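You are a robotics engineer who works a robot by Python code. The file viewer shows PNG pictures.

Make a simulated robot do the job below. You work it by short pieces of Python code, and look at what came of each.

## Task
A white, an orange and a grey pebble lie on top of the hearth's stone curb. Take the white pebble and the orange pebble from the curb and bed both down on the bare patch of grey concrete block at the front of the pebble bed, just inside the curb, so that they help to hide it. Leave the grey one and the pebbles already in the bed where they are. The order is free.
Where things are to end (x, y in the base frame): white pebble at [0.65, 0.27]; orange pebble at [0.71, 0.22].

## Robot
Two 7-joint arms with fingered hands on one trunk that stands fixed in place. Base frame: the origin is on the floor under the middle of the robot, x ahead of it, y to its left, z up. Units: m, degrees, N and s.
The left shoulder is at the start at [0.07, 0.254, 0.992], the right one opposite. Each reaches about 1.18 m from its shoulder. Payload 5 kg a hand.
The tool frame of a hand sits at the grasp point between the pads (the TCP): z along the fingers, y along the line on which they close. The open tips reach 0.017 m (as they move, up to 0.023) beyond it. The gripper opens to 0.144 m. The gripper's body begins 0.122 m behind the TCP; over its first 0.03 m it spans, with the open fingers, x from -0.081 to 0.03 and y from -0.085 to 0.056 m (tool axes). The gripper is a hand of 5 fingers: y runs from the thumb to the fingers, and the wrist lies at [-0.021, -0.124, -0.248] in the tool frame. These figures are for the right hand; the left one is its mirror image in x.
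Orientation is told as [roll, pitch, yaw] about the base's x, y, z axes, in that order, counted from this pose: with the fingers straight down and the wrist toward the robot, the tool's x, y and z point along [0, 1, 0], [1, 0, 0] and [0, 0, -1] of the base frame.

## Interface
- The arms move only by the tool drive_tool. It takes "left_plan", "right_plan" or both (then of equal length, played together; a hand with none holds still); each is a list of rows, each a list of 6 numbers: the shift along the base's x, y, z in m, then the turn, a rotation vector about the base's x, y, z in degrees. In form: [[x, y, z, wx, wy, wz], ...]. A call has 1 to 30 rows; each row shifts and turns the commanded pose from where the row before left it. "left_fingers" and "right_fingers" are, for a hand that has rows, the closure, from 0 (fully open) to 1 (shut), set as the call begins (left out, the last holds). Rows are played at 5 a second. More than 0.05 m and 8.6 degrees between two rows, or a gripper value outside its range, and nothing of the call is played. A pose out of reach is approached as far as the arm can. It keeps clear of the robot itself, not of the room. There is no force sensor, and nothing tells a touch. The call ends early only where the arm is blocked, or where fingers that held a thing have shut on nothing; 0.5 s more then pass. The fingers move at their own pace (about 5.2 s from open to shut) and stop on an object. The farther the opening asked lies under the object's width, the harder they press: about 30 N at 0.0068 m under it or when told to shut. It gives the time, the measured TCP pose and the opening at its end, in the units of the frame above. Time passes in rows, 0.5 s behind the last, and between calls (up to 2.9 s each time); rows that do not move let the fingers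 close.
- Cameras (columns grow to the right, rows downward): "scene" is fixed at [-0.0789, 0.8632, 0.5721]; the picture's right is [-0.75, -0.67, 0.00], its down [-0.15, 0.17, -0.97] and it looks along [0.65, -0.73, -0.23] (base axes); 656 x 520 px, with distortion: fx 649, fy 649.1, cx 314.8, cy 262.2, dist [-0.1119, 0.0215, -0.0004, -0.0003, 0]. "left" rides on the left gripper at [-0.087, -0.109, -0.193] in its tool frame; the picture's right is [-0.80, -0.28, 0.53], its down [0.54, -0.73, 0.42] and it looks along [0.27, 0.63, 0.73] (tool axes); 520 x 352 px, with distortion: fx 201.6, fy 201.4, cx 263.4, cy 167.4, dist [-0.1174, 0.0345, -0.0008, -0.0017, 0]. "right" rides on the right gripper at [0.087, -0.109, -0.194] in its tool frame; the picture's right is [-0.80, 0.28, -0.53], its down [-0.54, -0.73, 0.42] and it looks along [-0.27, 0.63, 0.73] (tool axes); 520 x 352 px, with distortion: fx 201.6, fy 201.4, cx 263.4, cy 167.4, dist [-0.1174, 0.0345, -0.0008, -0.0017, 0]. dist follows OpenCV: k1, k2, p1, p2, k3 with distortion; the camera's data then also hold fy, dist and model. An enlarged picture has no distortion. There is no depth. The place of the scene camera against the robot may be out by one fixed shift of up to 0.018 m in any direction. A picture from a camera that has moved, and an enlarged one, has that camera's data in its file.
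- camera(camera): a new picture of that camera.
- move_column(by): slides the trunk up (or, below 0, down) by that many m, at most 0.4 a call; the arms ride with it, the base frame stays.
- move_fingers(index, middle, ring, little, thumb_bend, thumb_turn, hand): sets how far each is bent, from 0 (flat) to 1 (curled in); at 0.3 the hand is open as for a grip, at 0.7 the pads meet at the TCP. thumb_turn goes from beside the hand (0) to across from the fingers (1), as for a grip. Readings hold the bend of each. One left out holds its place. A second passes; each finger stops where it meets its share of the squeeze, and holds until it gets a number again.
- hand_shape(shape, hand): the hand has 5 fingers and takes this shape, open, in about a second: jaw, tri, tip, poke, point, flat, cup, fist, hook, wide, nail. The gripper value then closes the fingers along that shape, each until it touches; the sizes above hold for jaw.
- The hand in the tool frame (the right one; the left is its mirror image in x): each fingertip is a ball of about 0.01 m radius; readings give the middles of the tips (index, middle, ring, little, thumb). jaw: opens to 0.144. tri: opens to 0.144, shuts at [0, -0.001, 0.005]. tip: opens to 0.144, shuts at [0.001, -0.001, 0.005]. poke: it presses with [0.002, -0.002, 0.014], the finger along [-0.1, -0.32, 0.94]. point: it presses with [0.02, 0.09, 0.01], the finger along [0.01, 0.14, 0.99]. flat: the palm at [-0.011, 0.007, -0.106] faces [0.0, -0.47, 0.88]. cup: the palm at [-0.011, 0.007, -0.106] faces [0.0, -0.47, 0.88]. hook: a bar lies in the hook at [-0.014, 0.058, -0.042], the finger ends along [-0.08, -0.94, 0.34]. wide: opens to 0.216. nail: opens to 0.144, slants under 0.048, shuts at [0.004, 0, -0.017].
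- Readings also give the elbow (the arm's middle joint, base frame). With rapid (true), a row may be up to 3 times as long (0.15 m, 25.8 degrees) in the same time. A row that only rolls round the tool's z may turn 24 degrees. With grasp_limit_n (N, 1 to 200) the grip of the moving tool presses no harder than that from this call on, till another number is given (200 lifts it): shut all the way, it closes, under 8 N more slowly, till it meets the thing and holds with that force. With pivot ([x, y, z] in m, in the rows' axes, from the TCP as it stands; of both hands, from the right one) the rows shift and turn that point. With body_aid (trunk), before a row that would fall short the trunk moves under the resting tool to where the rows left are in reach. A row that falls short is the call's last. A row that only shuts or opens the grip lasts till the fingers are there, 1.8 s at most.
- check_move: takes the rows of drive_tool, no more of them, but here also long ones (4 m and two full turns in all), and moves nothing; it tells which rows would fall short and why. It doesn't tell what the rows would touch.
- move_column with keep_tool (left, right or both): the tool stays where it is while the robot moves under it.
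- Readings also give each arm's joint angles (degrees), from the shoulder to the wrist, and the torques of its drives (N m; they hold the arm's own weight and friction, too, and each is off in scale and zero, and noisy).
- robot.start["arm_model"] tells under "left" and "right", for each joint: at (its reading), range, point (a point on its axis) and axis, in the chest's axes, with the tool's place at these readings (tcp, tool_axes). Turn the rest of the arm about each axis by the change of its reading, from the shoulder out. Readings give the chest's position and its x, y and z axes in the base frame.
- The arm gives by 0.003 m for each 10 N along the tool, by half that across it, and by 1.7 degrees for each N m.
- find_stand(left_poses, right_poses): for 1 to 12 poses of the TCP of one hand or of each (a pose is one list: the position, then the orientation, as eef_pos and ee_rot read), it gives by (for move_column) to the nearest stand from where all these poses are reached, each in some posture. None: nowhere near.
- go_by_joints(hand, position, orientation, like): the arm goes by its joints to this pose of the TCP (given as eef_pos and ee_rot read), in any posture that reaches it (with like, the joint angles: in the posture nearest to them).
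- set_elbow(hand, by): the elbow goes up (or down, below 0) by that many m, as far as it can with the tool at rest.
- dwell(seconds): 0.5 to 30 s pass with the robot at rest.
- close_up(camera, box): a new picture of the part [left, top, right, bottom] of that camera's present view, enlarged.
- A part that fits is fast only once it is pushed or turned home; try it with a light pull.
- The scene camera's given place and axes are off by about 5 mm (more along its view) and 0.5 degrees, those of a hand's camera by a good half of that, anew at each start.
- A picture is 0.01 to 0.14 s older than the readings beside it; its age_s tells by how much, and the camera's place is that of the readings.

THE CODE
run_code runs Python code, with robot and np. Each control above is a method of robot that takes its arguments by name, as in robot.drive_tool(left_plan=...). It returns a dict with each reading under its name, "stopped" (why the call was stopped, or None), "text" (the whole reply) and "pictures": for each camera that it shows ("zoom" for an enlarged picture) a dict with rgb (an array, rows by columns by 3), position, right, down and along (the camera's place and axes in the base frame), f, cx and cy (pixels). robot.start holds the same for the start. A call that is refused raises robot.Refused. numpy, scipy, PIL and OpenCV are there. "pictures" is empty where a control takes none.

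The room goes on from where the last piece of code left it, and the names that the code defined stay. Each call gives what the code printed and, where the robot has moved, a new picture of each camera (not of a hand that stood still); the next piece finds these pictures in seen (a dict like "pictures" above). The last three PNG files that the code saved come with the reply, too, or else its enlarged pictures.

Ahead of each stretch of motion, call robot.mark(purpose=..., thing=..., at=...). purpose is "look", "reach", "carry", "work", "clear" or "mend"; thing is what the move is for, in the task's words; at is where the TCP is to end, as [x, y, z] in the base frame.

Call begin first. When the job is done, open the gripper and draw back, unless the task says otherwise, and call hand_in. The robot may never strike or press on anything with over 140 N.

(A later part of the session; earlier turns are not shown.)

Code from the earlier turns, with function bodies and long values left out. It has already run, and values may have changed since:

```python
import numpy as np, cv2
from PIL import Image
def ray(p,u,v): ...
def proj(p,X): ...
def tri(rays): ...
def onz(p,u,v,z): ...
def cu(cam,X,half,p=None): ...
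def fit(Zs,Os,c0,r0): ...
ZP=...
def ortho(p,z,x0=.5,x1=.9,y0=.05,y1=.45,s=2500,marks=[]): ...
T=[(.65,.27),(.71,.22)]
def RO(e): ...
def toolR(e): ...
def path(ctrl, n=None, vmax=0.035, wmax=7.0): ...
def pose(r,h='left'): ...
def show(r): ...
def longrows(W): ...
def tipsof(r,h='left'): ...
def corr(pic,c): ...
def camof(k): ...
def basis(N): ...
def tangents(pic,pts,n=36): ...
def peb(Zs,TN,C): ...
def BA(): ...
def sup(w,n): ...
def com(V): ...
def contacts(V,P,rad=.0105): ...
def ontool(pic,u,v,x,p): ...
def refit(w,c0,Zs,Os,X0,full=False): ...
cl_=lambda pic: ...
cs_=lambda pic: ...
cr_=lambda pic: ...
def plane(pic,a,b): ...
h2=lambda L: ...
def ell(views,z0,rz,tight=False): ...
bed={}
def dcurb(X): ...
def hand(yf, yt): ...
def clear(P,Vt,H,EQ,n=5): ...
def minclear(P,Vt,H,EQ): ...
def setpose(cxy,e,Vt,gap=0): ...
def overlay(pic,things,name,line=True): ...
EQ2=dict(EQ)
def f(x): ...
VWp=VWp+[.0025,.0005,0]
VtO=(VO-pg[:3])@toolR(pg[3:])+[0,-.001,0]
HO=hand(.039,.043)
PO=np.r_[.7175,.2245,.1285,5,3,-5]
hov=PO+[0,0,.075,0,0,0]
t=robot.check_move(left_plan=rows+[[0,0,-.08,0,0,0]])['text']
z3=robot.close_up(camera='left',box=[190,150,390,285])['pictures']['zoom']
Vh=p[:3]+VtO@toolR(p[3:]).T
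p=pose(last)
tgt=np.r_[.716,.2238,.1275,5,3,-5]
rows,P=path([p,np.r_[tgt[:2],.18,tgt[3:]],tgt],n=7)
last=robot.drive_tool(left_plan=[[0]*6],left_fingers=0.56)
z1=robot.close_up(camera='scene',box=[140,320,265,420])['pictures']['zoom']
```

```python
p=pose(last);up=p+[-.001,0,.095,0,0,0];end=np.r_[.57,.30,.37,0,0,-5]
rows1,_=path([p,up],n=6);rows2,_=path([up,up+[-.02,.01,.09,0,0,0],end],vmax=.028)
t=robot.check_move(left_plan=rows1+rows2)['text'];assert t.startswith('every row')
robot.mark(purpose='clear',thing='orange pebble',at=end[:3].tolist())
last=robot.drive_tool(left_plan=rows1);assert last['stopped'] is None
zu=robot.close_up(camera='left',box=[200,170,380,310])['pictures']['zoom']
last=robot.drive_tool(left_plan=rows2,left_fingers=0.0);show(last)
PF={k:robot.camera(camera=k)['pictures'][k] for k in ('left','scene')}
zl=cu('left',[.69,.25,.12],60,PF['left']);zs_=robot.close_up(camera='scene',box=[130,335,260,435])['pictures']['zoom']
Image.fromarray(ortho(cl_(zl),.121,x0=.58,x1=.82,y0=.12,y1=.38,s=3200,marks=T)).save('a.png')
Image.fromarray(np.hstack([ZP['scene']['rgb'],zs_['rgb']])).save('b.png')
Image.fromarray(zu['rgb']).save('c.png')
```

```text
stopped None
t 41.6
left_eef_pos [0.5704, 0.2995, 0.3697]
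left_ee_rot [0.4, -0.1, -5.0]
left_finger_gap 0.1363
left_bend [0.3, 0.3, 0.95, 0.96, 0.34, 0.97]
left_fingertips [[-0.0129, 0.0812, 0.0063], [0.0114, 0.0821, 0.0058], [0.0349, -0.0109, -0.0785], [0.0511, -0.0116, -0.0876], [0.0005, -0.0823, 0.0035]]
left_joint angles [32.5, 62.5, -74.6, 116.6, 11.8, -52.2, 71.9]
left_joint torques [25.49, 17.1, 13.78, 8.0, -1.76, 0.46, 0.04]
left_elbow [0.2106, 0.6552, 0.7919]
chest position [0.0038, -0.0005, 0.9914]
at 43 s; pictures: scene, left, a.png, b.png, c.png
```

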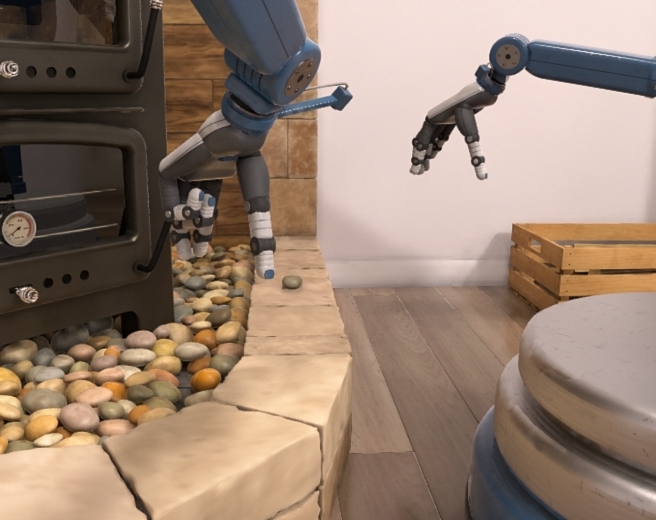

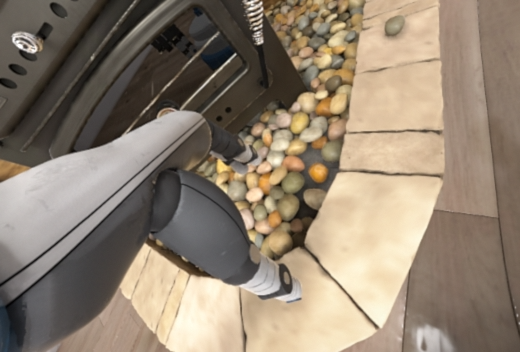

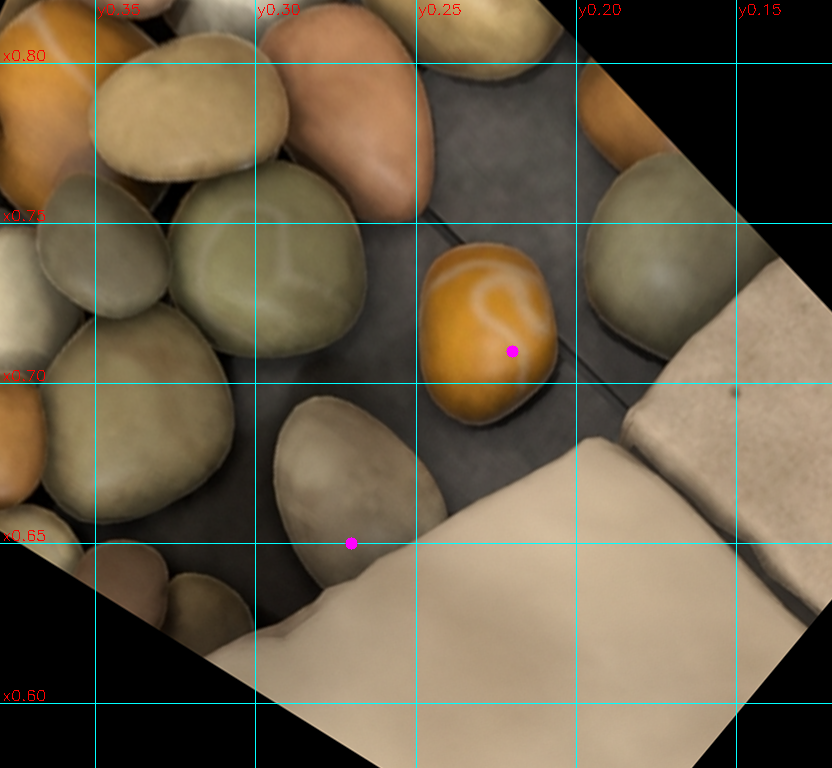

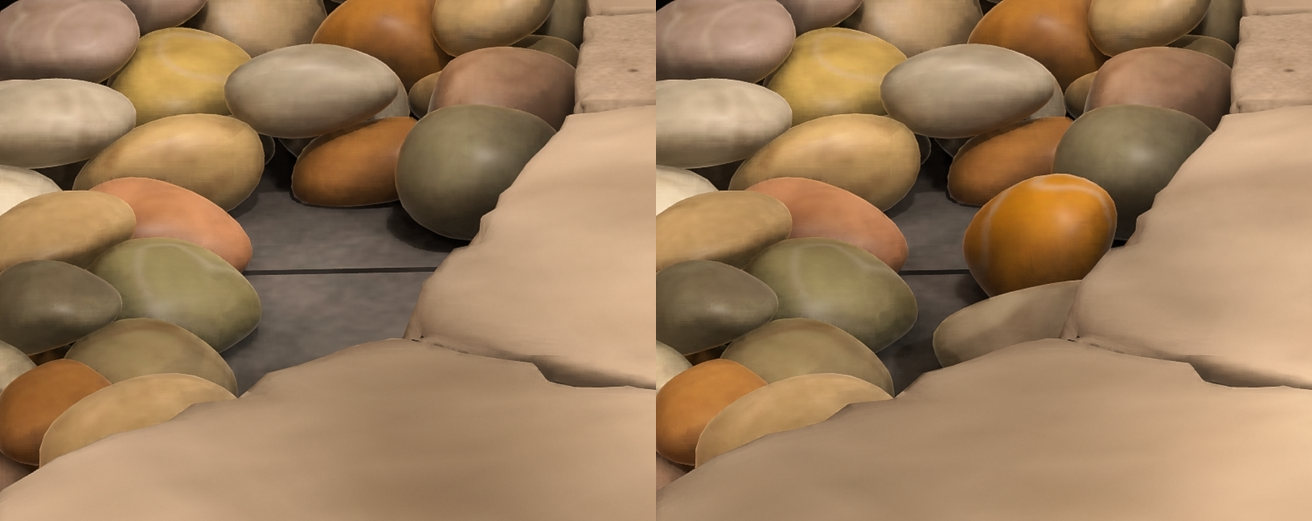

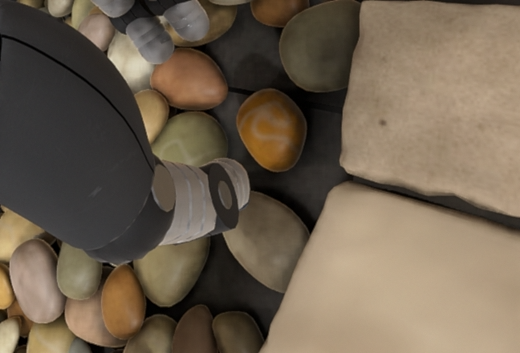

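Request:
hand_in()

```text
Handed in.
```

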